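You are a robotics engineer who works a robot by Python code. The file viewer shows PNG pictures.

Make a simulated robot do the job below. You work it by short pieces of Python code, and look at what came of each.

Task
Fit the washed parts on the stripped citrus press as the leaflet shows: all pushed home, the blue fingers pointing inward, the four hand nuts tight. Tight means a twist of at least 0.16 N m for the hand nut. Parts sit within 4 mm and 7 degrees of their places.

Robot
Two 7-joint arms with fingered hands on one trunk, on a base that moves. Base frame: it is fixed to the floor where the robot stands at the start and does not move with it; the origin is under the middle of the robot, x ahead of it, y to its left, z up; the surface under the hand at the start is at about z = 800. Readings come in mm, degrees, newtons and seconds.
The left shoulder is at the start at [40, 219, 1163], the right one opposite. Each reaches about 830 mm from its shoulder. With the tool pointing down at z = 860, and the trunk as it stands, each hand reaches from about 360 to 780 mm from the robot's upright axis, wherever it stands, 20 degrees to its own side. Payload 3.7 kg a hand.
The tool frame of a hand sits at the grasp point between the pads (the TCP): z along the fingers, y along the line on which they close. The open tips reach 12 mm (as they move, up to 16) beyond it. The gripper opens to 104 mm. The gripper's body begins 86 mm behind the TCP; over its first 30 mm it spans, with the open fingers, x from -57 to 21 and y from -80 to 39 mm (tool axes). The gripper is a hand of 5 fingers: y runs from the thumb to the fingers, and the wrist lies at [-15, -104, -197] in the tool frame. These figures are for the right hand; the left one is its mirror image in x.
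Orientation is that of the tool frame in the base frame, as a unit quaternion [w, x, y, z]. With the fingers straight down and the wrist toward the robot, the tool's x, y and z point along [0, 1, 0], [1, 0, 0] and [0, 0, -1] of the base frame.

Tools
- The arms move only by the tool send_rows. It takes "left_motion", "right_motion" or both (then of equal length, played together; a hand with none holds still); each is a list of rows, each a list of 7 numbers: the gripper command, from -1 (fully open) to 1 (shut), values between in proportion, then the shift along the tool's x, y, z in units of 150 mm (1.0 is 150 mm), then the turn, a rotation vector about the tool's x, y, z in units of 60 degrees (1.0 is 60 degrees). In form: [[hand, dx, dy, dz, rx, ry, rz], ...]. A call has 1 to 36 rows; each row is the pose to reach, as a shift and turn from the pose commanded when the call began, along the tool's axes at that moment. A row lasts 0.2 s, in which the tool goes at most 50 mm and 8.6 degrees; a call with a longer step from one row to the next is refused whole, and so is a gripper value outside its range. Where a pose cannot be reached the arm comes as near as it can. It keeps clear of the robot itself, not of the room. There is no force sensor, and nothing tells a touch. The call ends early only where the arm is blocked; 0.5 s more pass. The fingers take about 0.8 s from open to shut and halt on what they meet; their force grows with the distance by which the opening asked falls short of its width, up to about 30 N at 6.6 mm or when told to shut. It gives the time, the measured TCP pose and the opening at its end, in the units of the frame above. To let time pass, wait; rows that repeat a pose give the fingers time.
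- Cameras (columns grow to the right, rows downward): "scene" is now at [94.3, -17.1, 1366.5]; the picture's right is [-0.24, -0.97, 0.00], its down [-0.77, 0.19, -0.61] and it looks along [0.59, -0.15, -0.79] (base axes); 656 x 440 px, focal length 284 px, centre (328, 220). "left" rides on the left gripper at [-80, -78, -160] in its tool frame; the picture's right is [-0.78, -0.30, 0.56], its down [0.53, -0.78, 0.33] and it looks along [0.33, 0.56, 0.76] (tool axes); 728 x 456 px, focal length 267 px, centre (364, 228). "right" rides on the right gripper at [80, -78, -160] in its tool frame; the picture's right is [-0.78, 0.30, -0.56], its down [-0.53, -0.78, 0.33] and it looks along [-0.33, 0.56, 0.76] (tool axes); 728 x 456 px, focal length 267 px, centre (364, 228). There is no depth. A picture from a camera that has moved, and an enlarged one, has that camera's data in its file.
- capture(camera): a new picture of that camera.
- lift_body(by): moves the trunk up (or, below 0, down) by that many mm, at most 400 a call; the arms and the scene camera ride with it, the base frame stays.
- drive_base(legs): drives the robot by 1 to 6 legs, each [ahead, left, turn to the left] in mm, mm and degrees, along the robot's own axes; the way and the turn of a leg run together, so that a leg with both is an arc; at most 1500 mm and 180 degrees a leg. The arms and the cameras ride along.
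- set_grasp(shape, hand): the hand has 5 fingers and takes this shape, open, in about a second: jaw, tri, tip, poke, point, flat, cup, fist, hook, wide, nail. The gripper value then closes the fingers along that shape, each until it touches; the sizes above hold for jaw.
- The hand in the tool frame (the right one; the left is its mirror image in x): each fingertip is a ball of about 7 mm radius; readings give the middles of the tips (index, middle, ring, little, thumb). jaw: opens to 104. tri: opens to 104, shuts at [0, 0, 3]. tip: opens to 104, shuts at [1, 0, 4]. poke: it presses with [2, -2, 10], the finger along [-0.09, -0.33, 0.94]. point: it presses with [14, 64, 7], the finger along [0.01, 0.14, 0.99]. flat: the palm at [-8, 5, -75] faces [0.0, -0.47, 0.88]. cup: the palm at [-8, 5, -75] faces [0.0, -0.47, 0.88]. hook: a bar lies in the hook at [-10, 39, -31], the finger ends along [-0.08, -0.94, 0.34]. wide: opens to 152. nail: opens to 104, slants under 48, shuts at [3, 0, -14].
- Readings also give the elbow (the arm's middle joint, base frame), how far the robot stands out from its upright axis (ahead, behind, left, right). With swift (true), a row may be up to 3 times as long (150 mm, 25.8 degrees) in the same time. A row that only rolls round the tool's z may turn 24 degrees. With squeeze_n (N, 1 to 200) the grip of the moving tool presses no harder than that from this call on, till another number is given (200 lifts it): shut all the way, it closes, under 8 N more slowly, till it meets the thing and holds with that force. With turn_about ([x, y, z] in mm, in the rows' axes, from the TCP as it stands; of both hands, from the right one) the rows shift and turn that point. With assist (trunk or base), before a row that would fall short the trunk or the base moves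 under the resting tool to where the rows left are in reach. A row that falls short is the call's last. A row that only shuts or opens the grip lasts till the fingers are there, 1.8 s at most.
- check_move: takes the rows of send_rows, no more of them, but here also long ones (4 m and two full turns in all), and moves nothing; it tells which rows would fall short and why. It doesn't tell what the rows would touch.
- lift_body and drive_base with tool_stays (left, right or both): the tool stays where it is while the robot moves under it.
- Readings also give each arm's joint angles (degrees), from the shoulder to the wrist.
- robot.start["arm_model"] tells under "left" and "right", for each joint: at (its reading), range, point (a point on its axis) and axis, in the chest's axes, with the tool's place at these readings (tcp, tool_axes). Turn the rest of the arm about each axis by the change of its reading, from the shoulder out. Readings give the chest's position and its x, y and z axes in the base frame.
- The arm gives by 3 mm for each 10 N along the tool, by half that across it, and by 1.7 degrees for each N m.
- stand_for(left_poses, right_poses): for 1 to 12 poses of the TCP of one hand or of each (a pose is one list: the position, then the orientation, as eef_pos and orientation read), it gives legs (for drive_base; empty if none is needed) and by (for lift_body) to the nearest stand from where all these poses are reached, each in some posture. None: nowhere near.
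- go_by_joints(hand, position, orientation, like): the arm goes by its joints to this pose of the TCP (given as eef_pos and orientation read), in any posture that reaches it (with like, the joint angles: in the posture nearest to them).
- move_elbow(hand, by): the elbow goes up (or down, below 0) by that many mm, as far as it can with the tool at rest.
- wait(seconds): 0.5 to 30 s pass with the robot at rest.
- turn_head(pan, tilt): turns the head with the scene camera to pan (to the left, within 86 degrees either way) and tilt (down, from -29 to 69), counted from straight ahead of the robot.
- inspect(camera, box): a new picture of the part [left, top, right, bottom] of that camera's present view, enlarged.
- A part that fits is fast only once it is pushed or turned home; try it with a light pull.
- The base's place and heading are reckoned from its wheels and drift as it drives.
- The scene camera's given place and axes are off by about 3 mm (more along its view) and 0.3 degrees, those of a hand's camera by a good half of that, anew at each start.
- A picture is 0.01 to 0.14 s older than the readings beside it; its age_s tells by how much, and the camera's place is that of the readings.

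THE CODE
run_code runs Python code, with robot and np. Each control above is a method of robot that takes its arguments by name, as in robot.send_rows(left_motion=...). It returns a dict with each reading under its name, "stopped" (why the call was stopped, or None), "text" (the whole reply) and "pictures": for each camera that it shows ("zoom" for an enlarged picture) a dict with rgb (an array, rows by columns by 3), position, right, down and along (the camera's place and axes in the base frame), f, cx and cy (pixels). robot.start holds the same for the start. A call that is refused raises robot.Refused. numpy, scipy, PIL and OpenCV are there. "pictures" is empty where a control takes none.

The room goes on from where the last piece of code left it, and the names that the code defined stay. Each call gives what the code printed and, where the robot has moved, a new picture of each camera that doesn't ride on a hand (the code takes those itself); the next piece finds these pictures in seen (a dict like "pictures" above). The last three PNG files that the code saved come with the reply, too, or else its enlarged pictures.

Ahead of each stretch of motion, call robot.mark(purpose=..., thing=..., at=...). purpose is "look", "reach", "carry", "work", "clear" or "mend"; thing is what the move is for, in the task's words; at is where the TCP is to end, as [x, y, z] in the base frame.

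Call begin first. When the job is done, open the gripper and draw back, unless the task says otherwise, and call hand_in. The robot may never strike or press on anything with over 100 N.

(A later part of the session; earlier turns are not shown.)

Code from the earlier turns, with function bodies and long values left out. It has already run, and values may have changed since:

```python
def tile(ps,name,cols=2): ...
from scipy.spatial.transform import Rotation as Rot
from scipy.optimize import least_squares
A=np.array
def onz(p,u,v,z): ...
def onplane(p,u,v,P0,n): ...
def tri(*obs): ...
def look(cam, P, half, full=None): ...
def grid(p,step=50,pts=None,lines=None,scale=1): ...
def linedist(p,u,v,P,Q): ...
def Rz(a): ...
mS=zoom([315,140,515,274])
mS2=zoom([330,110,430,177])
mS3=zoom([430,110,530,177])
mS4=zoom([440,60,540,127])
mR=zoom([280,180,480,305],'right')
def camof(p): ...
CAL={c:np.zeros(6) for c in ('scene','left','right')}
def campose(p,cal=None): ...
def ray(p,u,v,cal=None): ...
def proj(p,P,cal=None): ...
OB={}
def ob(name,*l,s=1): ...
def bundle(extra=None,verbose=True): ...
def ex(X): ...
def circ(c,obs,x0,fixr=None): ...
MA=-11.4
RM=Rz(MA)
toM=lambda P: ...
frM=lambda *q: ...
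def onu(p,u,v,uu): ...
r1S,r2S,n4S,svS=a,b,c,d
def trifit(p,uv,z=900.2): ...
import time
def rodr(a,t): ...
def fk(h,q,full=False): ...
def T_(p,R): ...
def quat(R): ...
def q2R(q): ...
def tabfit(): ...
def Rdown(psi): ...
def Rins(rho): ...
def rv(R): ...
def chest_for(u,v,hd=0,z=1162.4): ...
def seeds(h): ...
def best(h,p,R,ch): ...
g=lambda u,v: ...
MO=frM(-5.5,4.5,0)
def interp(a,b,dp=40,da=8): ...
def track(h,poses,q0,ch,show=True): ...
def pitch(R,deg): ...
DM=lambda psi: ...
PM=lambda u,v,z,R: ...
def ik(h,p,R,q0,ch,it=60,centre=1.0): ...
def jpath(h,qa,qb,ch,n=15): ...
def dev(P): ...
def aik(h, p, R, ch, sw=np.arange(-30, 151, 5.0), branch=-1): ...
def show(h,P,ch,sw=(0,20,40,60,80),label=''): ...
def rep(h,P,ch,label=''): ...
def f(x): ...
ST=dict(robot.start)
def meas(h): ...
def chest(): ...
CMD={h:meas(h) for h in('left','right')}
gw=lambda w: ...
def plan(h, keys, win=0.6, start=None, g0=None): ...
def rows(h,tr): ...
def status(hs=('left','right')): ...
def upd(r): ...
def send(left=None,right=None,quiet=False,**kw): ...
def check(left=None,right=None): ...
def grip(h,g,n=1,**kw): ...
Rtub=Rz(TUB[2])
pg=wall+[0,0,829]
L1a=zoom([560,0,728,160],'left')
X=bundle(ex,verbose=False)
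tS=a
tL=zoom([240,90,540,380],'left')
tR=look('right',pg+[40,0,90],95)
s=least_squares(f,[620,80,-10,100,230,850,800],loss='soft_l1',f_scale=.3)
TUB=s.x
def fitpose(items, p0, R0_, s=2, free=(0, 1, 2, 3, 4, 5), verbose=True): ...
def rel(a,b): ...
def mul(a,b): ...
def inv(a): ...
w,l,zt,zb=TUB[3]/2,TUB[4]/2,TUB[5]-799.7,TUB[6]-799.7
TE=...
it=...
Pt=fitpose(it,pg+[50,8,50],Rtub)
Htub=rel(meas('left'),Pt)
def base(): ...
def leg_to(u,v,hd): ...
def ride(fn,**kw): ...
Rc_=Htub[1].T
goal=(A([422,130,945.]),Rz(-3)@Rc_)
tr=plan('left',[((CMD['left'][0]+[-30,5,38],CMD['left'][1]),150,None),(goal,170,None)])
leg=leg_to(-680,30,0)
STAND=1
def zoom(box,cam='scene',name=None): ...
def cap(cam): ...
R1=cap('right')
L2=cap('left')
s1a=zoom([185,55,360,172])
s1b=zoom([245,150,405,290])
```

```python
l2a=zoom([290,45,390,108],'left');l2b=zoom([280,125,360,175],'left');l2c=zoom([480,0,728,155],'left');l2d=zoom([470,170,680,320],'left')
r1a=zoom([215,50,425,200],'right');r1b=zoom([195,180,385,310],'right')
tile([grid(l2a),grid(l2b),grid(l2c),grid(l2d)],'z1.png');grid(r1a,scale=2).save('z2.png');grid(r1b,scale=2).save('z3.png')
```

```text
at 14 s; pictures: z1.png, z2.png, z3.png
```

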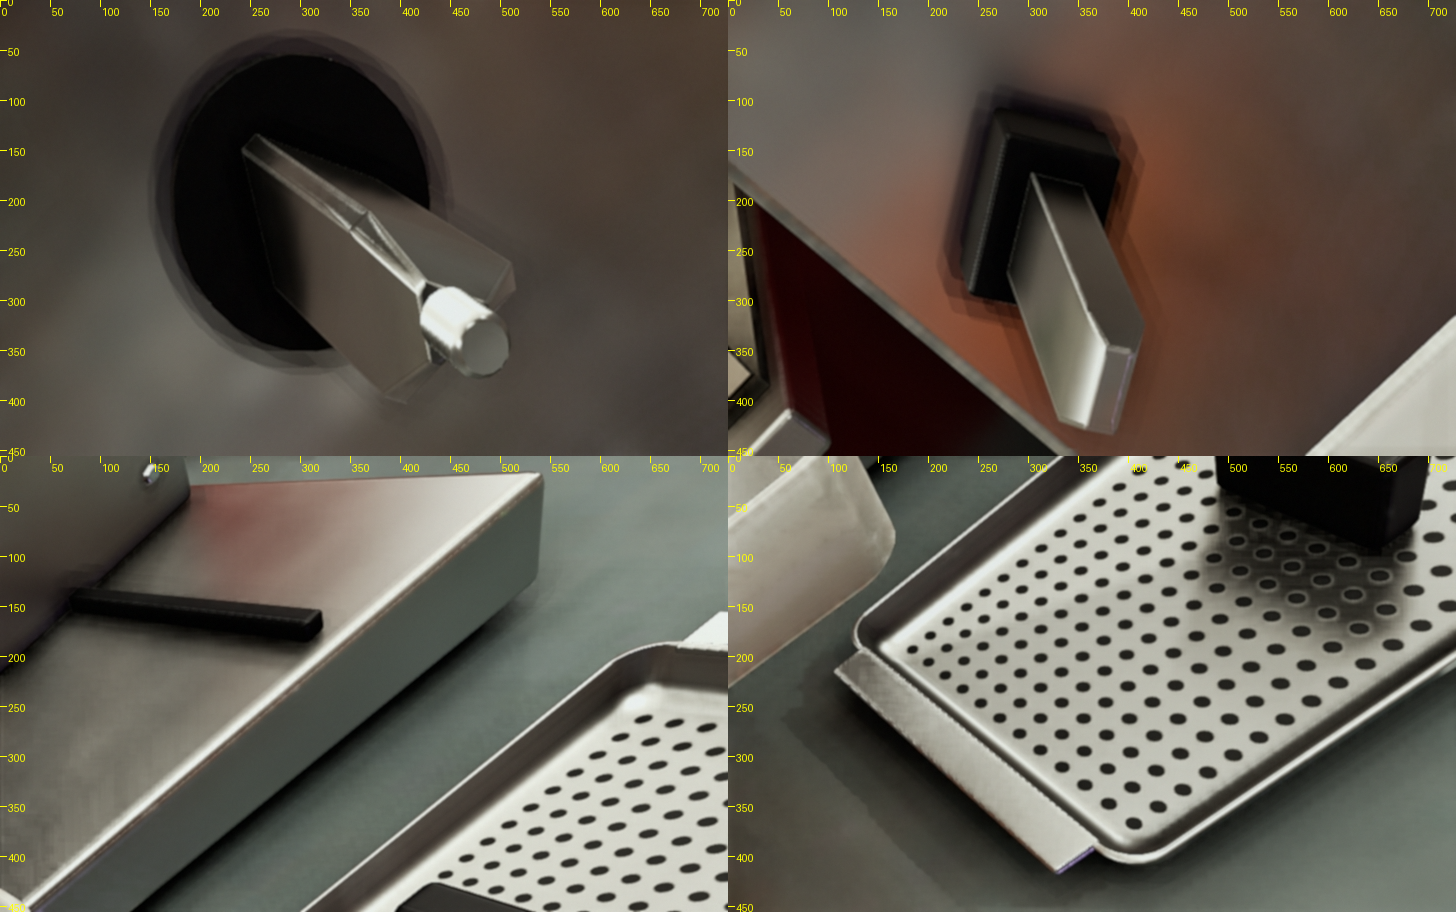

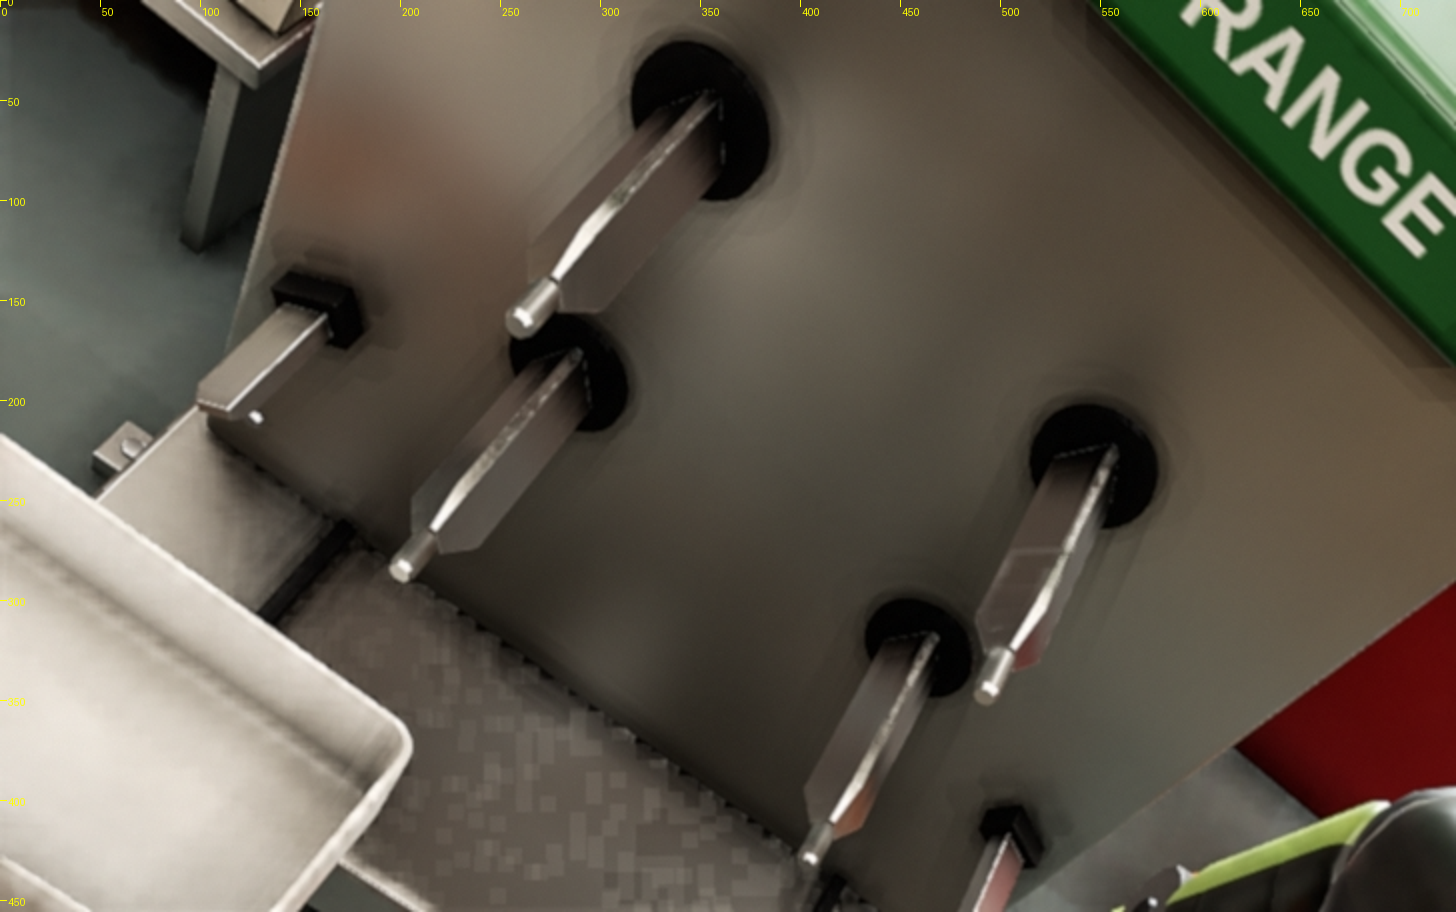

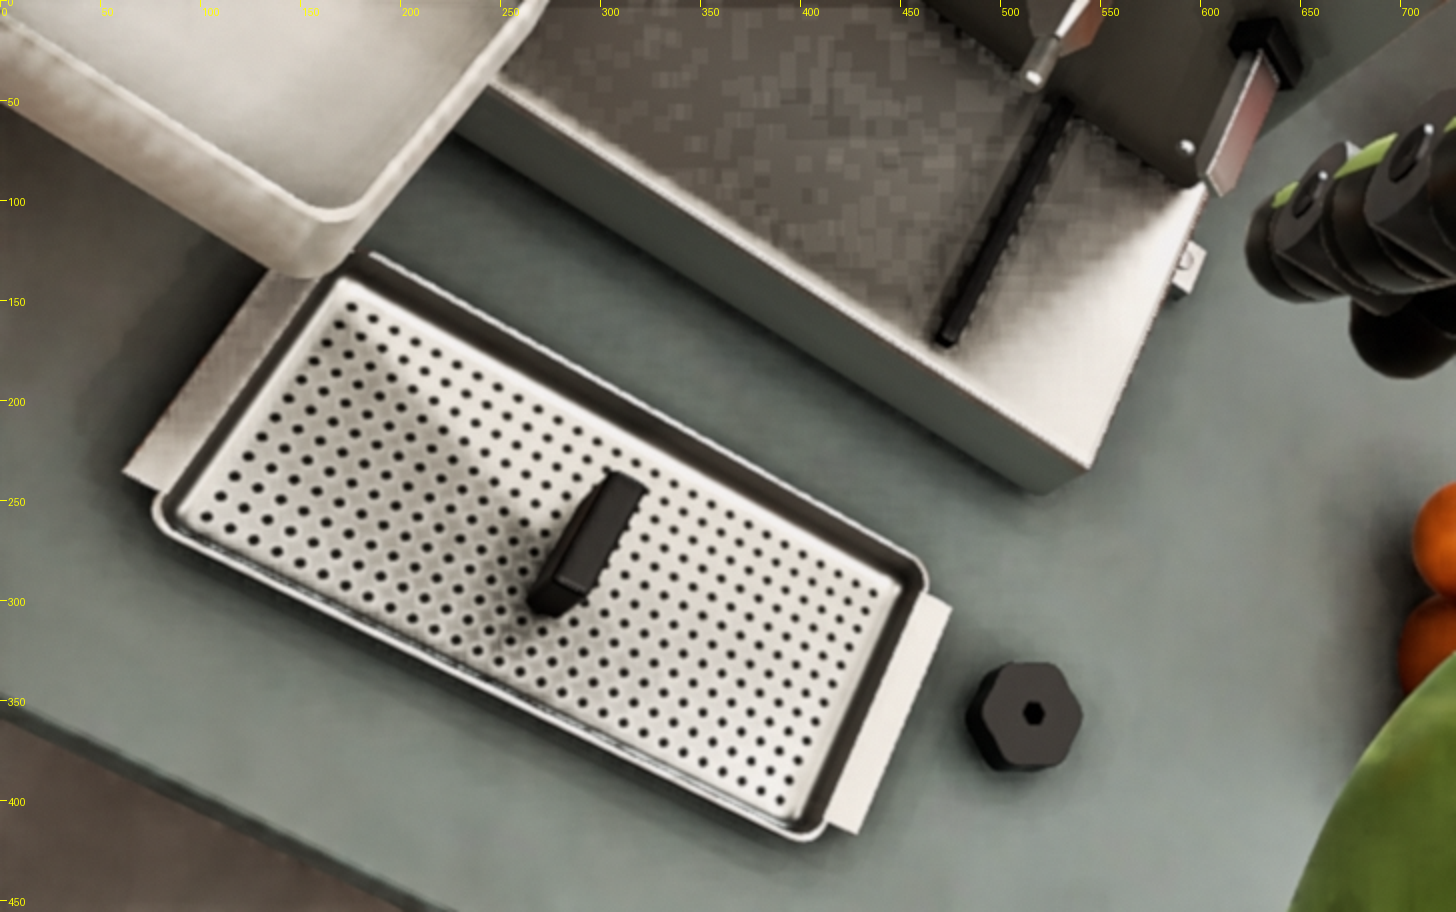

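```python
ODO={0:np.zeros(3),1:np.zeros(3)}
def campose(p,cal=None):
    cal=cal or CAL;c=cal[camof(p)]
    if '_R' not in p:
        R=np.stack([p['right'],p['down'],p['along']],1).astype(float);u,_,vt=np.linalg.svd(R);p['_R']=u@vt;p['cam']=camof(p)
    R=p['_R'];o=A(p['position'],float)+R@c[:3]
    a=np.radians(c[3:]);n=np.linalg.norm(a)
    if n>1e-12: R=R@rodr(a/n,n)
    d=cal.get('odo',ODO)[p.get('st',0)]
    if d.any():
        Q=Rz(d[2]);o=Q@(o-PIV)+PIV+[d[0],d[1],0];R=Q@R
    return o,R
PIV=frM(-100,0,0)
del OB['LLtip']
def obs2(name,*l):
    for p,u,v,*s in l:
        k=s[0] if s else 2
        OB.setdefault(name,[]).append((p,u/k,v/k))
obs2('tUL',(s1a,282,402),(r1a,519,326),(mR,897,528))
obs2('tUR',(s1a,974,309),(r1a,985,695),(mS4,456,374,1))
obs2('tLL',(s1a,408,796),(r1a,401,573),(l2a,485,347,1),(mS2,446,415,1),(mR,632,633))
obs2('tLR',(s1a,990,703),(r1a,810,861),(r1b,1031,83),(mS3,326,397,1))
obs2('rUL',(s1a,257,99),(r1a,711,92));obs2('rUR',(s1a,881,34),(r1a,1113,447),(mS4,297,94,1))
obs2('rLL',(s1a,376,501),(r1a,578,350),(l2a,251,142,1),(mS2,384,136,1));obs2('rLR',(s1a,908,427),(r1a,936,634),(mS3,209,122,1))
obs2('kLL',(s1a,390,682),(l2a,360,221,1),(mS2,433,304,1));obs2('kUR',(s1a,946,186),(mS4,427,257,1));obs2('kLR',(s1a,966,592),(mS3,306,291,1))
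obs2('kLLl',(s1a,361,738),(l2a,395,400,1));obs2('kLLr',(s1a,451,730),(l2a,514,272,1))
obs2('pLa',(s1a,161,713),(l2b,303,173,1),(r1a,326,315));obs2('pLb',(s1a,121,738),(l2b,279,272,1),(r1a,283,305));obs2('pLc',(s1a,183,727),(l2b,357,187,1))
obs2('pLta',(s1a,160,850),(l2b,380,347,1),(r1a,228,410));obs2('pLtb',(s1a,131,868),(l2b,356,428,1),(r1a,198,403));obs2('pLtc',(s1a,167,856),(l2b,405,349,1));obs2('pLtd',(s1a,137,875),(l2b,385,433,1))
obs2('pRa',(s1a,1162,564),(r1b,1257,52),(mS3,386,266,1));obs2('pRb',(s1a,1199,574),(r1b,1278,77),(mS3,414,286,1))
obs2('pRta',(s1a,1213,680),(r1b,1207,175),(mS3,454,388,1));obs2('pRtb',(s1a,1242,685),(r1b,1222,195),(mS3,476,397,1))
obs2('hfl',(s1b,350,614),(r1b,351,307),(l2d,185,194,1),(svS,79,160,1));obs2('hfr',(s1b,863,495),(r1b,874,593),(l2c,644,263,1),(svS,475,133,1))
obs2('hnl',(s1b,387,809),(r1b,206,517),(l2d,405,367,1),(svS,122,319,1));obs2('hnr',(s1b,937,672),(r1b,780,800),(svS,549,287,1))
obs2('svLf',(s1b,272,601),(l2d,106,213,1));obs2('svLn',(s1b,308,818),(r1b,122,471),(l2d,330,416,1));obs2('svRf',(s1b,923,451),(r1b,952,608));obs2('svRn',(s1b,1012,643),(r1b,856,834))
obs2('n4',(s1b,1052,464),(r1b,1034,713))
obs2('railR',(s1b,737,275),(r1b,947,338),(l2c,316,161,1),(mS,1042,511));obs2('railL',(mS,330,538),(mR,276,645))
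obs2('baseFR',(s1b,922,271),(r1b,1091,466),(l2c,542,18,1),(mS,1247,539))
obs2('bolt',(r1a,132,446));obs2('bk1',(r1a,128,421));obs2('bk2',(r1a,94,452))
from scipy.sparse import lil_matrix
def bundle(extra=None,verbose=True):
    names=[n for n in OB if len(OB[n])>1]
    X0=A([tri(*OB[n])[0] for n in names]);cams=['scene','left','right'];sts=sorted(ODO);fr=[k for k in sts if k!=STAND]
    sig={'scene':A([2.5,2.5,4,.25,.25,.25]),'left':A([1.4,1.4,2,.2,.2,.2]),'right':A([1.4,1.4,2,.2,.2,.2])}
    pics={}
    for i,n in enumerate(names):
        for p,u,v in OB[n]: pics.setdefault(id(p),[p,[],[]]);pics[id(p)][1].append(i);pics[id(p)][2].append((u,v))
    n0=18+3*len(fr)
    def un(x):
        cal={c:x[6*i:6*i+6] for i,c in enumerate(cams)};cal['odo']={k:x[18+3*i:21+3*i] for i,k in enumerate(fr)};cal['odo'][STAND]=np.zeros(3);return cal,x[n0:].reshape(-1,3)
    def f(x):
        cal,XX=un(x);r=[cal[c]/sig[c] for c in cams]+[(cal['odo'][a]-cal['odo'][b])/[8,8,.6] for a,b in zip(sts[:-1],sts[1:])]
        for p,ii,uv in pics.values():
            o,R=campose(p,cal);d=(XX[ii]-o)@R
            e=(np.stack([p['cx']+p['f']*d[:,0]/d[:,2],p['cy']+p['f']*d[:,1]/d[:,2]],1)-uv)/p['f']
            r.append((e/np.hypot(0.0008,0.25/d[:,2:3])).ravel())
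        if extra: r.append(A(extra(dict(zip(names,XX)))))
        return np.concatenate(r)
    s=least_squares(f,np.concatenate([CAL[c] for c in cams]+[ODO[k] for k in fr]+[X0.ravel()]),loss='soft_l1',max_nfev=60)
    cal,XX=un(s.x)
    for c in cams: CAL[c]=cal[c].copy()
    for k in sts: ODO[k]=cal['odo'][k].copy()
    print({c:np.round(CAL[c],2).tolist() for c in cams},{k:np.round(v,2).tolist() for k,v in ODO.items()},'rms',np.sqrt(np.mean(s.fun**2)))
    return dict(zip(names,XX))
def ex2(X):
    r=ex(X);z=lambda *n:A([X[k][2] for k in n])
    for g in(z('hfl','hfr','hnl','hnr'),z('svLf','svLn','svRf','svRn'),z('n1','n4'),z('railL','railR'),z('baseFL','baseFR')): r+=list((g-g.mean())/.3)
    for a in 'tr':
        r+=[(X[a+'UL'][2]-X[a+'UR'][2])/.2,(X[a+'LL'][2]-X[a+'LR'][2])/.2]+list((X[a+'UL']-X[a+'LL'])[:2]/.2)+list((X[a+'UR']-X[a+'LR'])[:2]/.2)
    for n in('UR','LL','LR'): r+=list(((X['r'+n]-X['t'+n])-(X['rUL']-X['tUL']))/.3)
    e=X['tLL']-X['tLR'];e/=np.linalg.norm(e);r+=[(X['rLL']-X['tLL'])@e/.5]
    return r
t=time.time();X=bundle(ex2);print(time.time()-t)
e=(X['tLL']-X['tLR'])+(X['tUL']-X['tUR'])+(X['baseFL']-X['baseFR'])+(X['rLL']-X['rLR']);print(np.degrees(np.arctan2(e[1],e[0]))-90)
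for n in X:
    if n[0] not in 'db' or n[:2] in('ba','bo','bk') or n in('b1nlb','d1a','d2a'): print(n,toM(X[n]),tri(*OB[n])[1])
```

```text
{'scene': [1.07, 0.09, -2.85, -0.15, -0.18, 0.01], 'left': [0.52, 1.44, 1.73, -0.3, -0.27, -0.12], 'right': [0.42, -1.01, -0.09, 0.15, -0.22, -0.27]} {0: [-0.63, 2.74, 0.1], 1: [0.0, 0.0, 0.0]} rms 0.5729143175839961
15.427364587783813
-11.057571988277942
d1a [-245.7  556.3  898.2] [0.1, 0.2, 0.2]
b1nlb [-161.7  422.3  798.2] [0.3, 0.1, 0.2]
n1 [-291.3  395.4  820. ] [0.1, 0.1, 0.2]
n2 [-210.1  375.8  820. ] [0.1, 0.2, 0.3]
d2a [-233.2  231.1  898.2] [0.2, 0.2]
n3 [ 23.  637.2 820. ] [0.2, 0.2, 0.2]
bolt [ -5.7 217.9 812. ] [0.5, 0.3, 0.3, 0.1, 0.3]
bk1 [  6.6 227.1 808.3] [0.2, 0.2, 0.2, 0.2, 0.1]
bk2 [-16.7 227.1 807.8] [0.1, 0.9, 0.4, 0.2, 0.5]
baseFL [-136.9  201.6  843.9] [0.2, 0.2]
n4 [-221.1 -221.4  820. ] [0.1, 0.3, 0.4, 0.5]
svLf [-208.8   75.9  815.6] [0.1, 0.1, 0.5, 0.6]
svLn [-298.2   72.8  815.5] [0.2, 0.1, 0.4, 0.2, 0.4]
svRf [-200.2 -177.4  815.5] [0.4, 0.2, 0.6, 0.6]
svRn [-289.4 -180.3  815.5] [0.4, 0.2, 0.3, 0.1]
tUL [-124.2   82.4 1109.6] [0.2, 0.2, 0.0]
tUR [-123.1  -74.  1109.7] [0.4, 0.4, 0.6]
tLL [-124.2   82.4  997.6] [0.5, 0.4, 0.1, 0.1, 0.5]
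tLR [-123.1  -74.   997.6] [0.9, 0.7, 0.2, 0.3]
rUL [  -9.3   83.2 1122.8] [0.6, 0.6]
rUR [  -8.3  -73.3 1122.7] [0.5, 0.5, 0.4]
rLL [  -9.3   83.1 1010.7] [0.4, 0.4, 0.2, 0.4]
rLR [  -8.3  -73.3 1010.7] [0.3, 0.2, 0.5]
kLL [ -92.1   82.6 1010.4] [0.7, 0.1, 0.7]
kUR [ -91.3  -74.  1122.6] [0.0, 0.0]
kLR [ -92.5  -73.7 1011.1] [0.2, 0.2]
kLLl [-88.5  94.3 990.1] [0.7, 0.7]
kLLr [-92.3  71.1 991.4] [0.1, 0.1]
pLa [-18.6 160.6 957.7] [0.5, 0.3, 0.4]
pLb [-19.8 174.2 950.6] [0.6, 0.2, 0.4]
pLc [-17.5 156.8 950.1] [0.1, 0.1]
pLta [-77.6 160.8 954.9] [0.4, 0.2, 0.3]
pLtb [-77.9 170.7 949.4] [0.2, 0.6, 0.6]
pLtc [-79.5 158.7 953.2] [0.4, 0.4]
pLtd [-76.1 169.8 945.3] [0.4, 0.4]
pRa [ -19.1 -150.3  958.1] [0.8, 0.8, 0.3]
pRb [ -17.3 -164.3  950.3] [0.4, 1.8, 1.9]
pRta [ -75.9 -152.2  954.5] [0.1, 0.2, 0.1]
pRtb [ -75.6 -161.8  950.2] [0.4, 0.2, 0.2]
hfl [-210.9   50.4  799.5] [0.1, 0.2, 0.2, 0.3]
hfr [-203.7 -152.6  799.5] [0.4, 0.3, 0.2, 0.2]
hnl [-293.3   47.6  799.6] [0.3, 0.5, 0.3, 0.2]
hnr [-286.5 -155.3  799.5] [0.3, 0.4, 0.3]
railR [-129.5 -120.1  856.3] [0.4, 0.5, 0.7, 0.7]
railL [-130.4  130.9  856.2] [0.5, 0.5]
baseFR [-135.  -195.3  843.9] [0.7, 0.5, 0.5, 0.7]
at 14 s; pictures: none, as the robot has not moved
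```

```python
def setM():
    global MO,MA,RM
    e=(X['tLL']-X['tLR'])+(X['tUL']-X['tUR'])+(X['rUL']-X['rUR'])+(X['rLL']-X['rLR']);MA=float(np.degrees(np.arctan2(e[1],e[0]))-90);RM=Rz(MA)
    c=np.mean([X[k] for k in('tLL','tLR','tUL','tUR')],0);MO=c*[1,1,0]+RM@A([123,0,0]);print('M',MO,MA)
setM()
tL2=zoom([240,90,540,380],'left')
it=[('l',TE[k],p,u,v) for k,p,u,v in [('far',s1b,20,221),('far',s1b,210,193),('right',s1b,253,215),('right',s1b,275,430),('near',s1b,20,510),('near',s1b,240,476),('nb',s1b,60,593),('nb',s1b,260,558),
 ('far',tL2,510,325),('far',tL2,780,76),('right',tL2,860,77),('right',tL2,1010,179),('near',tL2,1000,281),('near',tL2,360,783),('nb',tL2,1060,404),('nb',tL2,440,847),
 ('near',r1b,20,32),('near',r1b,290,215),('right',r1b,380,205),('right',r1b,520,32),('nb',r1b,20,112),('nb',r1b,270,268),('far',r1a,20,446),('far',r1a,390,712),('right',r1a,405,770),('right',r1a,300,900)]]
Pt=fitpose(it,*mul(meas('left'),Htub));print(toM(Pt[0]),np.degrees(rv(RM.T@Pt[1])))
print(Htub[0]);Htub=rel(meas('left'),Pt);print(Htub[0])
# plinth top height and face from the seam line
def f(x): return [linedist(p,u/2,v/2,frM(x[0],0,x[1]),frM(x[0],1,x[1])) for p,u,v in[(s1b,200,160),(s1b,600,87),(l2c,40,400),(l2c,300,154),(mS,600,282),(mS,200,294),(L1a,1350,165)]]
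s=least_squares(f,[0,846]);print(s.x,s.fun)
def tubat(u,v,z,yaw=0): return mul((frM(u,v,z),Rz(MA+yaw)),inv(Htub))
tr=plan('left',[(tubat(-185,60,905),170,None),(tubat(-160,0,880),130,None),(tubat(-80,0,864),110,None)])
check(left=tr)
ov=[[mul(Pt,(A(q,float),np.eye(3)))[0] for q in[(w,l,zt),(w,-l,zt),(-w,-l,zt),(-w,l,zt),(w,l,zt)]]]
tile([grid(tL2,lines=ov),grid(R1,lines=ov)],'z1.png')
```

```text
M [ 549.6 -337.4    0. ] -11.013753308870136
res [ 0.7  0.2  2.4  1.6 -1.1 -0.8  0.6  0.1 -1.  -1.  -0.   1.1  0.   0.3  1.1 -0.2 -0.8  1.3 -0.9 -0.3 -0.4 -0.5  1.   0.1 -0.2 -0.9]
[-198.1  167.5  916.2] [ 0.6  0.9 -2.1]
[15.6 47.6 40.5]
[15.9 47.1 41.8]
[ -4.7 850.2] [ 1.4 -0.8  0.1 -0.3  0.5 -0.5 -0.5]
13 rows: every row is in reach
left fingertips at the last pose, as now bent (base frame): [[418.0, -327.0, 890.0], [422.0, -311.0, 891.0], [426.0, -295.0, 894.0], [428.0, -280.0, 907.0], [408.0, -319.0, 890.0]]
at 14 s; pictures: scene, z1.png
```

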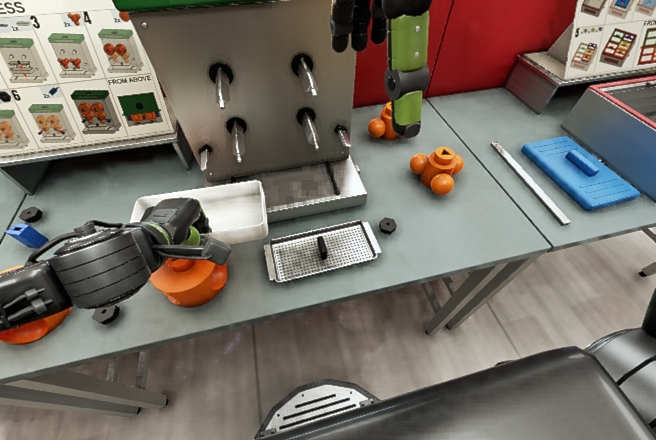

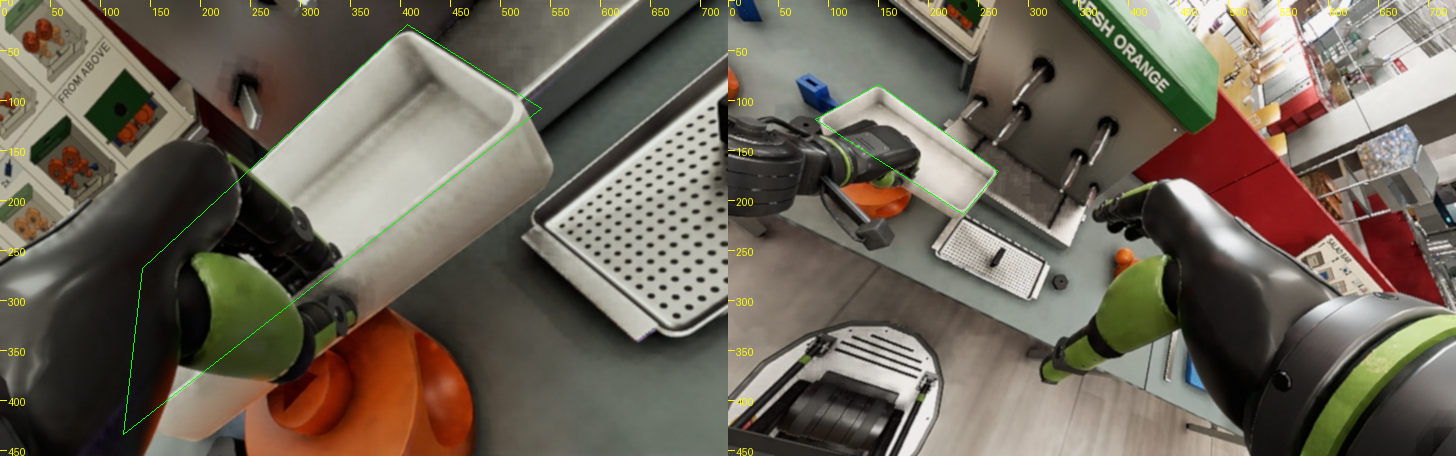

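```python
robot.mark(purpose='carry',thing='tub',at=tubat(-64,0,846)[0].tolist())
send(left=tr)
S=cap('scene');R=cap('right');L=cap('left')
Pt=mul(meas('left'),Htub);print(toM(Pt[0]),np.degrees(rv(RM.T@Pt[1])))
def W(P,pts): return [P[0]+P[1]@A(q,float) for q in pts]
ov=[W(Pt,[(w,l,zt),(w,-l,zt),(-w,-l,zt),(-w,l,zt),(w,l,zt)])]+[[frM(0,v,856),frM(-129,v,856)] for v in(-125.5,125.5)]
a=look('scene',frM(-70,0,880),85,S);b=look('right',frM(-70,0,880),100,R)
grid(a,lines=ov,scale=2).save('z1.png');grid(L,lines=ov,scale=2).save('z2.png')
```

```text
t 16.6 rows 13 chest z 1161.7
left M [-135.2   -9.6  892.3] err [ 2.2 -1.  -0.9] [ 0.  -0.2  0.1] w 0.0 q [ 68  15 -83  98  20 -80  76] elb [-343.  312. 1049.]
[-77.7  -0.9 863.3] [ 0.  -0.2  0.1]
at 17 s; pictures: scene, z1.png, z2.png
```

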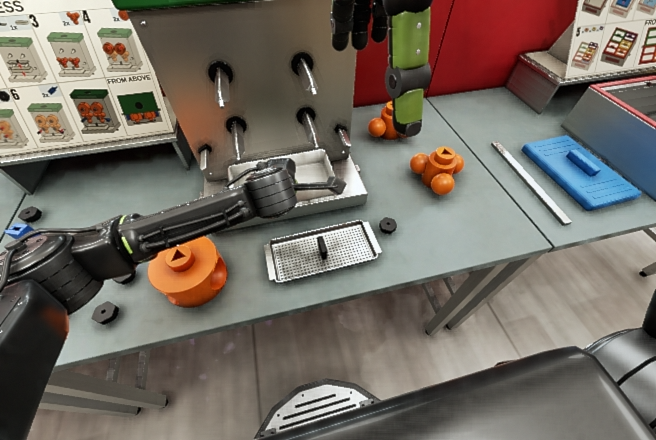

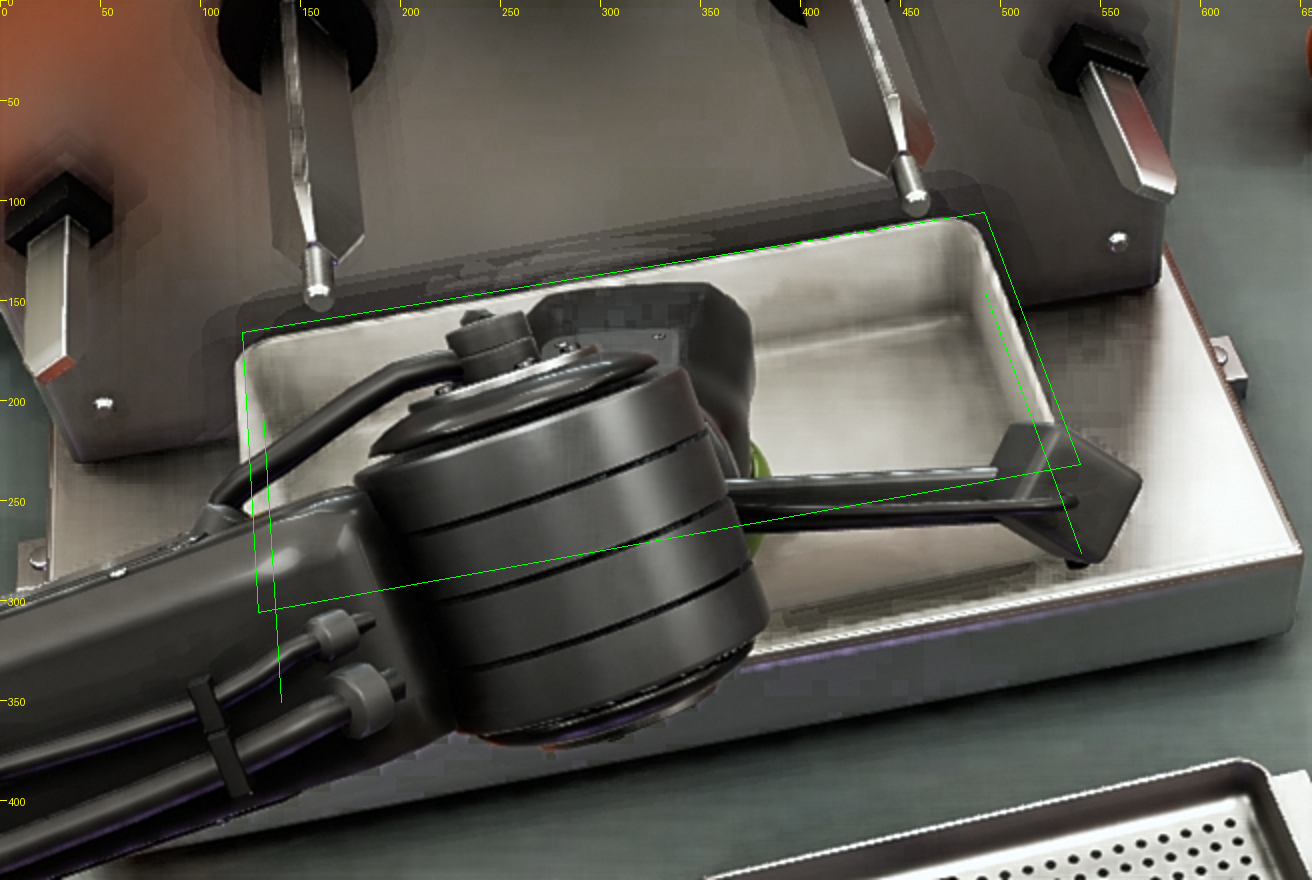

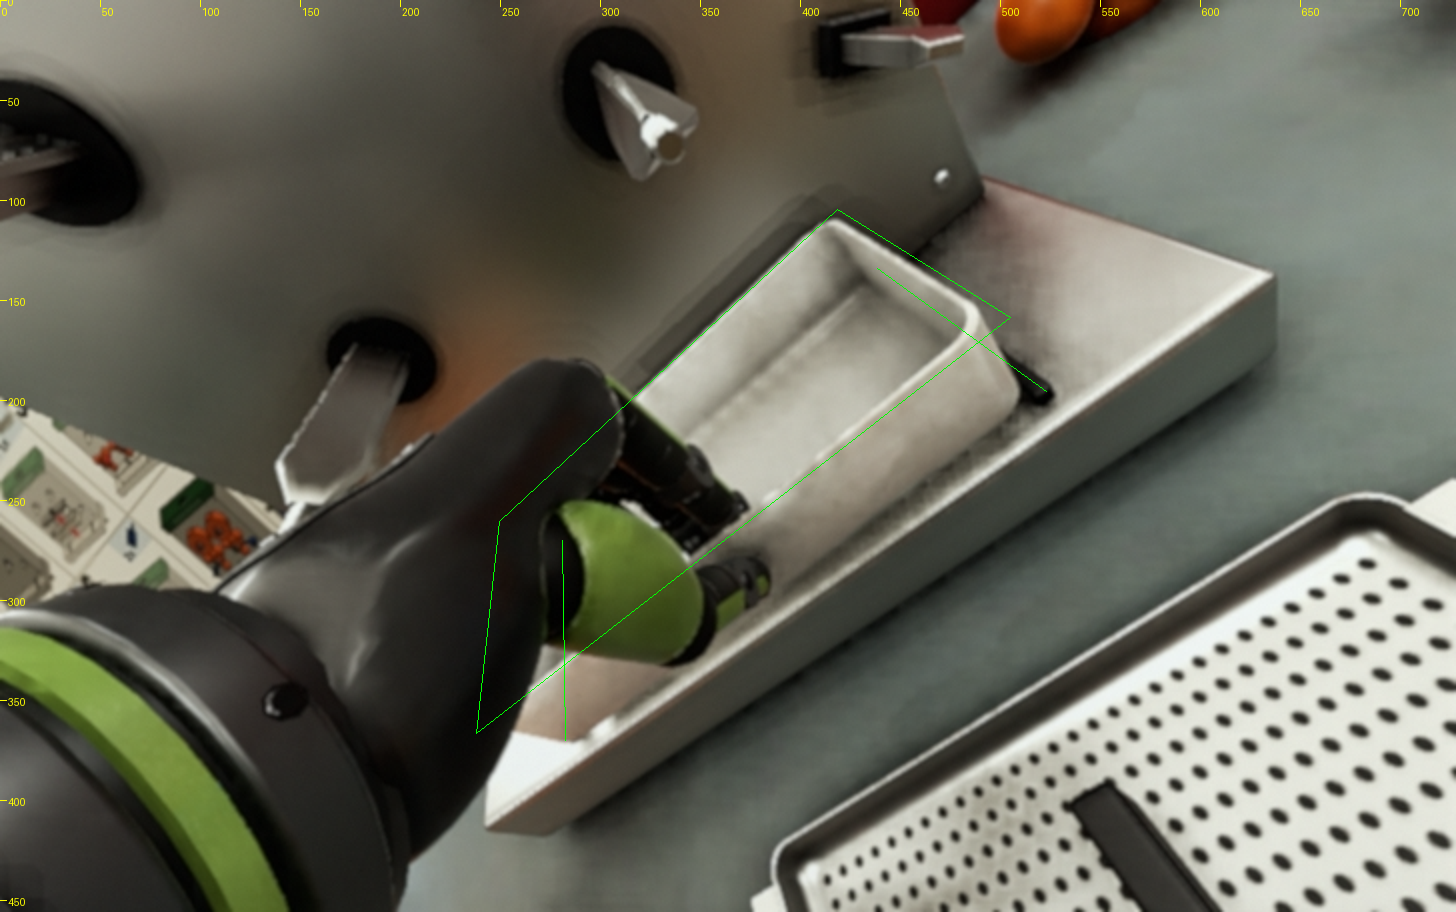

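```python
l3a=zoom([270,5,490,110],'left');l3b=zoom([230,90,560,380],'left');r3=b;s3=a
grid(l3a,scale=2).save('z1.png');grid(l3b,scale=2).save('z2.png');grid(b,scale=2).save('z3.png')
```

```text
at 17 s; pictures: z1.png, z2.png, z3.png
```

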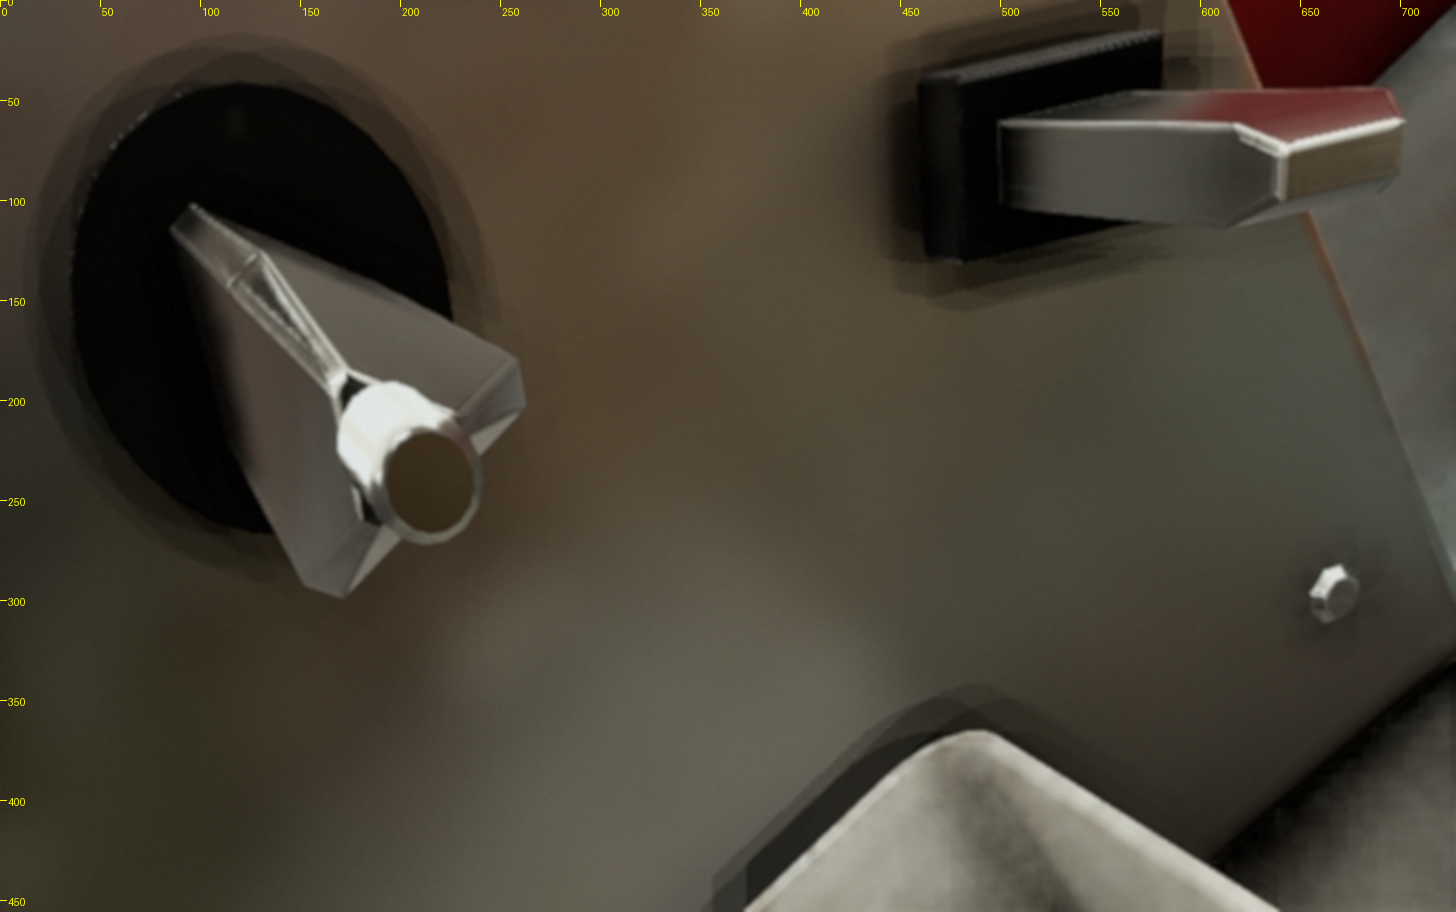

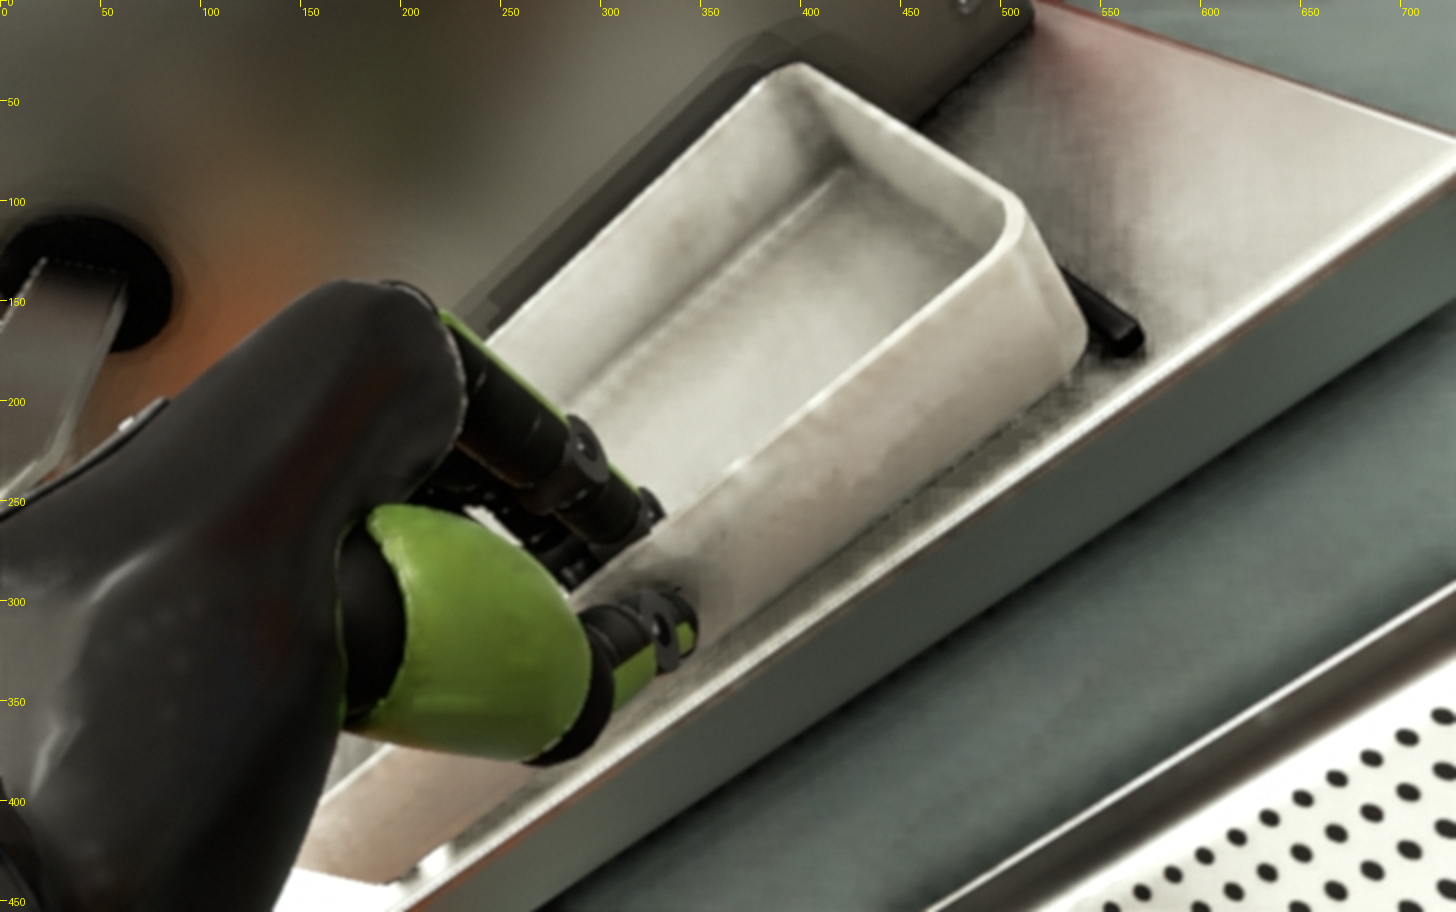

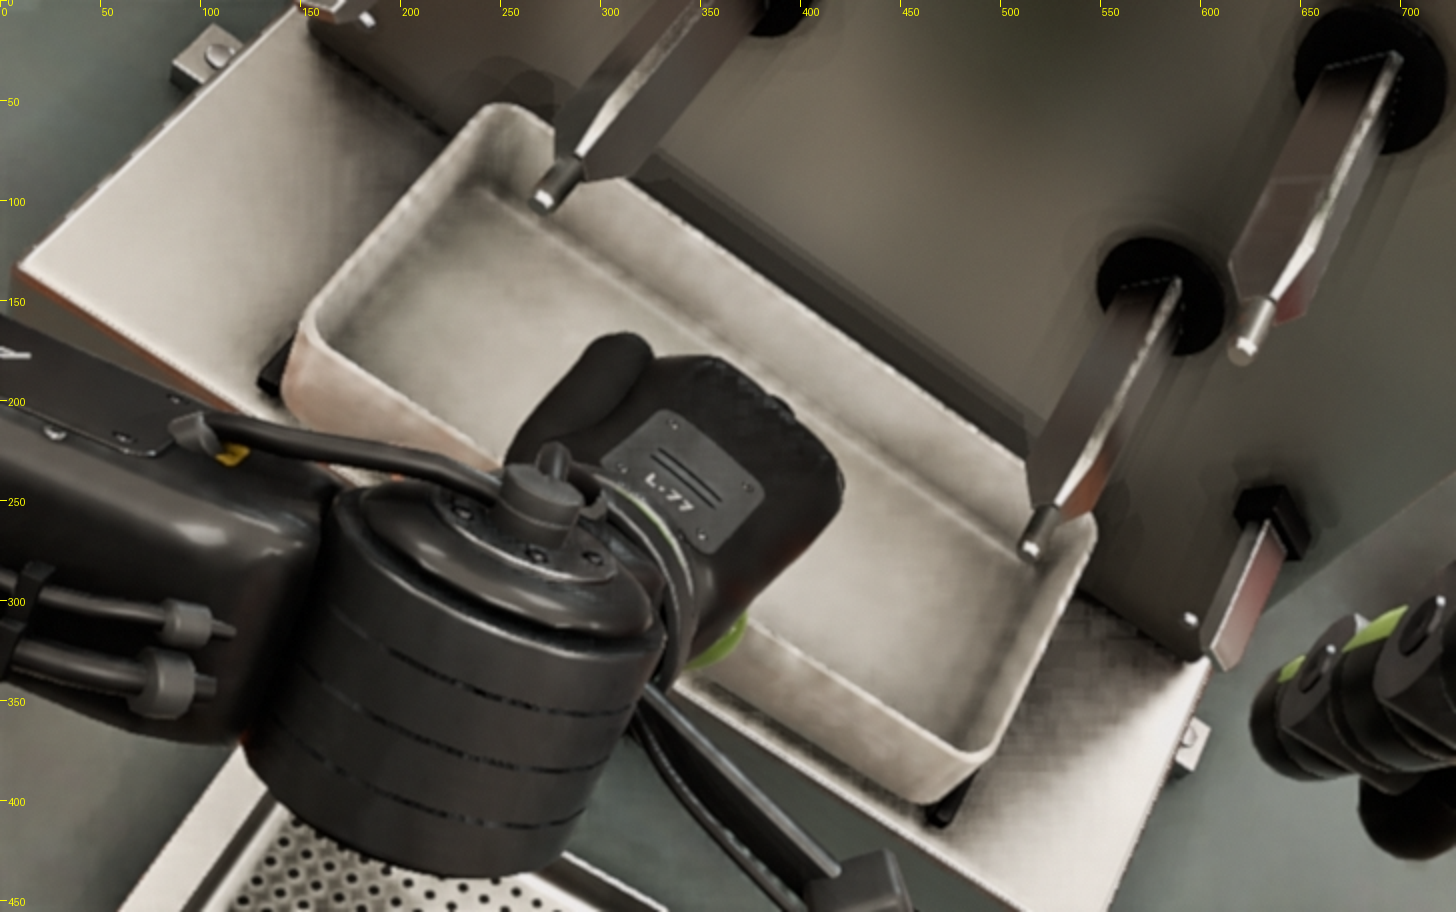

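```python
obs2('tLR',(l3a,430,483),(s3,917,206));obs2('rLR',(l3a,182,216));obs2('kLR',(l3a,245,270));obs2('tLL',(s3,319,300))
obs2('pRa',(l3a,1001,121));obs2('pRb',(l3a,1135,91));obs2('pRta',(l3a,1286,150));obs2('pRtb',(l3a,1403,122))
obs2('railR',(l3b,1132,330));obs2('baseFR',(L,1276,274),(s3,1302,552));obs2('hfr',(L,1367,564));obs2('hfl',(L,827,880));obs2('baseFL',(r3,19,265))
X=bundle(ex2);setM()
for n in('tLL','tLR','tUL','rLR','kLR','pLa','pLb','pLc','pRa','pRb','pLta','pRta','pRtb','railL','railR','baseFL','baseFR','hfl','hnr','n4','n1','d1a','b1nlb'): print(n,toM(X[n]),tri(*OB[n])[1])
it=[('l',TE[k],p,u,v) for k,p,u,v in [('far',s3,290,331),('far',s3,860,230),('left',s3,236,380),('left',s3,240,470),('right',s3,990,250),('right',s3,1052,420),
 ('far',l3b,500,329),('far',l3b,760,82),('right',l3b,840,84),('right',l3b,1000,183),('near',l3b,980,281),('near',l3b,340,793),('nb',l3b,1040,396),('nb',l3b,440,848),
 ('far',r3,640,185),('far',r3,1010,452),('left',r3,460,127),('left',r3,325,281),('right',r3,1088,560),('right',r3,1005,730),('near',r3,930,751),('near',r3,350,370),('nb',r3,890,793)]]
Pt=fitpose(it,*mul(meas('left'),Htub));print(toM(Pt[0]),np.degrees(rv(RM.T@Pt[1])))
def f(x): return [linedist(p,u/2,v/2,frM(x[0],0,x[1]),frM(x[0],1,x[1])) for p,u,v in[(s1b,200,160),(s1b,600,87),(l2c,40,400),(l2c,300,154),(mS,600,282),(mS,200,294),(L1a,1350,165),(l3a,1250,828),(l3a,1440,662),(r3,350,59),(r3,1150,639)]]
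s=least_squares(f,[0,846]);print(s.x,s.fun)
```

```text
{'scene': [1.2, 0.22, -3.01, -0.18, -0.25, -0.07], 'left': [0.37, 2.27, 1.83, -0.36, -0.29, -0.19], 'right': [0.15, -1.03, -0.36, 0.19, -0.25, -0.37]} {0: [-0.75, 3.38, 0.08], 1: [0.0, 0.0, 0.0]} rms 0.6160294119920414
M [ 550.1 -336.4    0. ] -10.933897721678932
tLL [-123.    78.3  997. ] [0.5, 0.6, 0.1, 0.1, 0.5, 0.5]
tLR [-123.   -78.3  997. ] [0.7, 0.9, 0.4, 0.2, 0.2, 0.3]
tUL [-123.    78.3 1109.1] [0.1, 0.1, 0.1]
rLR [  -8.   -78.5 1010.1] [0.2, 0.3, 0.6, 0.3]
kLR [ -92.   -78.4 1010.1] [0.2, 0.2, 0.1]
pLa [-17.1 155.8 957.1] [0.5, 0.3, 0.4]
pLb [-18.2 169.4 949.9] [0.5, 0.2, 0.4]
pLc [-15.9 152.  949.5] [0.2, 0.2]
pRa [ -19.4 -155.3  957.4] [0.9, 0.7, 0.3, 0.2]
pRb [ -16.8 -170.4  948.3] [0.4, 1.9, 1.8, 0.6]
pLta [-76.1 156.4 954.3] [0.4, 0.2, 0.3]
pRta [ -76.3 -156.6  954. ] [0.2, 0.3, 0.1, 0.4]
pRtb [ -74.3 -167.5  947.6] [0.6, 0.3, 0.3, 0.5]
railL [-128.   126.5  853.8] [0.4, 0.4]
railR [-128.2 -126.1  853.8] [0.9, 0.1, 0.7, 1.0, 1.3]
baseFL [-135.   197.8  843.5] [0.5, 0.2, 0.4]
baseFR [-136.1 -199.4  843.5] [0.7, 0.7, 0.4, 0.6, 0.4, 0.4]
hfl [-210.1   46.8  798.7] [0.2, 0.3, 0.2, 0.2, 0.4]
hnr [-287.1 -158.8  798.7] [0.3, 0.4, 0.3]
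n4 [-222.2 -225.2  819.5] [0.1, 0.3, 0.5, 0.6]
n1 [-288.4  392.6  819.5] [0.1, 0.1, 0.2]
d1a [-241.8  553.3  897.8] [0.1, 0.3, 0.2]
b1nlb [-158.6  418.7  797.8] [0.3, 0.1, 0.2]
res [ 0.3 -0.2  0.1  0.5 -0.3  0.7  0.7  0.3  0.3 -0.1 -0.  -0.1 -0.4  0.8 -1.3 -0.7  0.4 -0.1 -1.7 -1.7  1.5 -0.3  0.2]
[-78.5   1.5 862.7] [-0.6 -0.1  0.3]
[ -2.4 848. ] [ 2.  -0.4  0.1 -0.4  1.   0.1  0.2 -0.3 -0.7 -2.   0.3]
at 17 s; pictures: none, as the robot has not moved
```

```python
Htub=rel(meas('left'),Pt)
def comp(h,P):
    # command that brings the measured pose to P, given the present tracking error
    m=meas(h);c=CMD[h];return (P[0]+c[0]-m[0],c[1]@m[1].T@P[1])
send(left=plan('left',[(comp('left',tubat(-65,0,857)),50,None),(comp('left',tubat(-64,0,846)),30,None)],win=.4))
print(toM(mul(meas('left'),Htub)[0]),ST['left_fingertips'])
robot.mark(purpose='clear',thing='tub',at=frM(-290,230,1020).tolist())
grip('left',gw(30),2)
l4=zoom([230,90,560,380],'left');grid(l4,scale=2).save('z1.png')
```

```text
t 18.0 rows 6 chest z 1161.7
left M [-122.7  -11.9  879.7] err [ 0.4 -0.9  3.3] [-0.1 -0.2 -0.2] w 0.0 q [ 67  14 -83  94  19 -77  75] elb [-347.  305. 1043.]
[-65.7  -0.2 850.1] [[-6.2, 4.2, 5.1], [10.4, 3.9, 3.0], [26.9, 3.1, 0.7], [41.7, 3.7, -12.4], [-0.3, -7.0, 1.9]]
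t 19.5 rows 2 chest z 1160.5
left M [-121.4  -10.7  876.5] err [1.7 0.3 0.1] [-0.1 -0.4  0.1] w 29.4 q [ 67  14 -84  94  19 -77  75] elb [-342.  304. 1042.]
at 20 s; pictures: scene, z1.png
```

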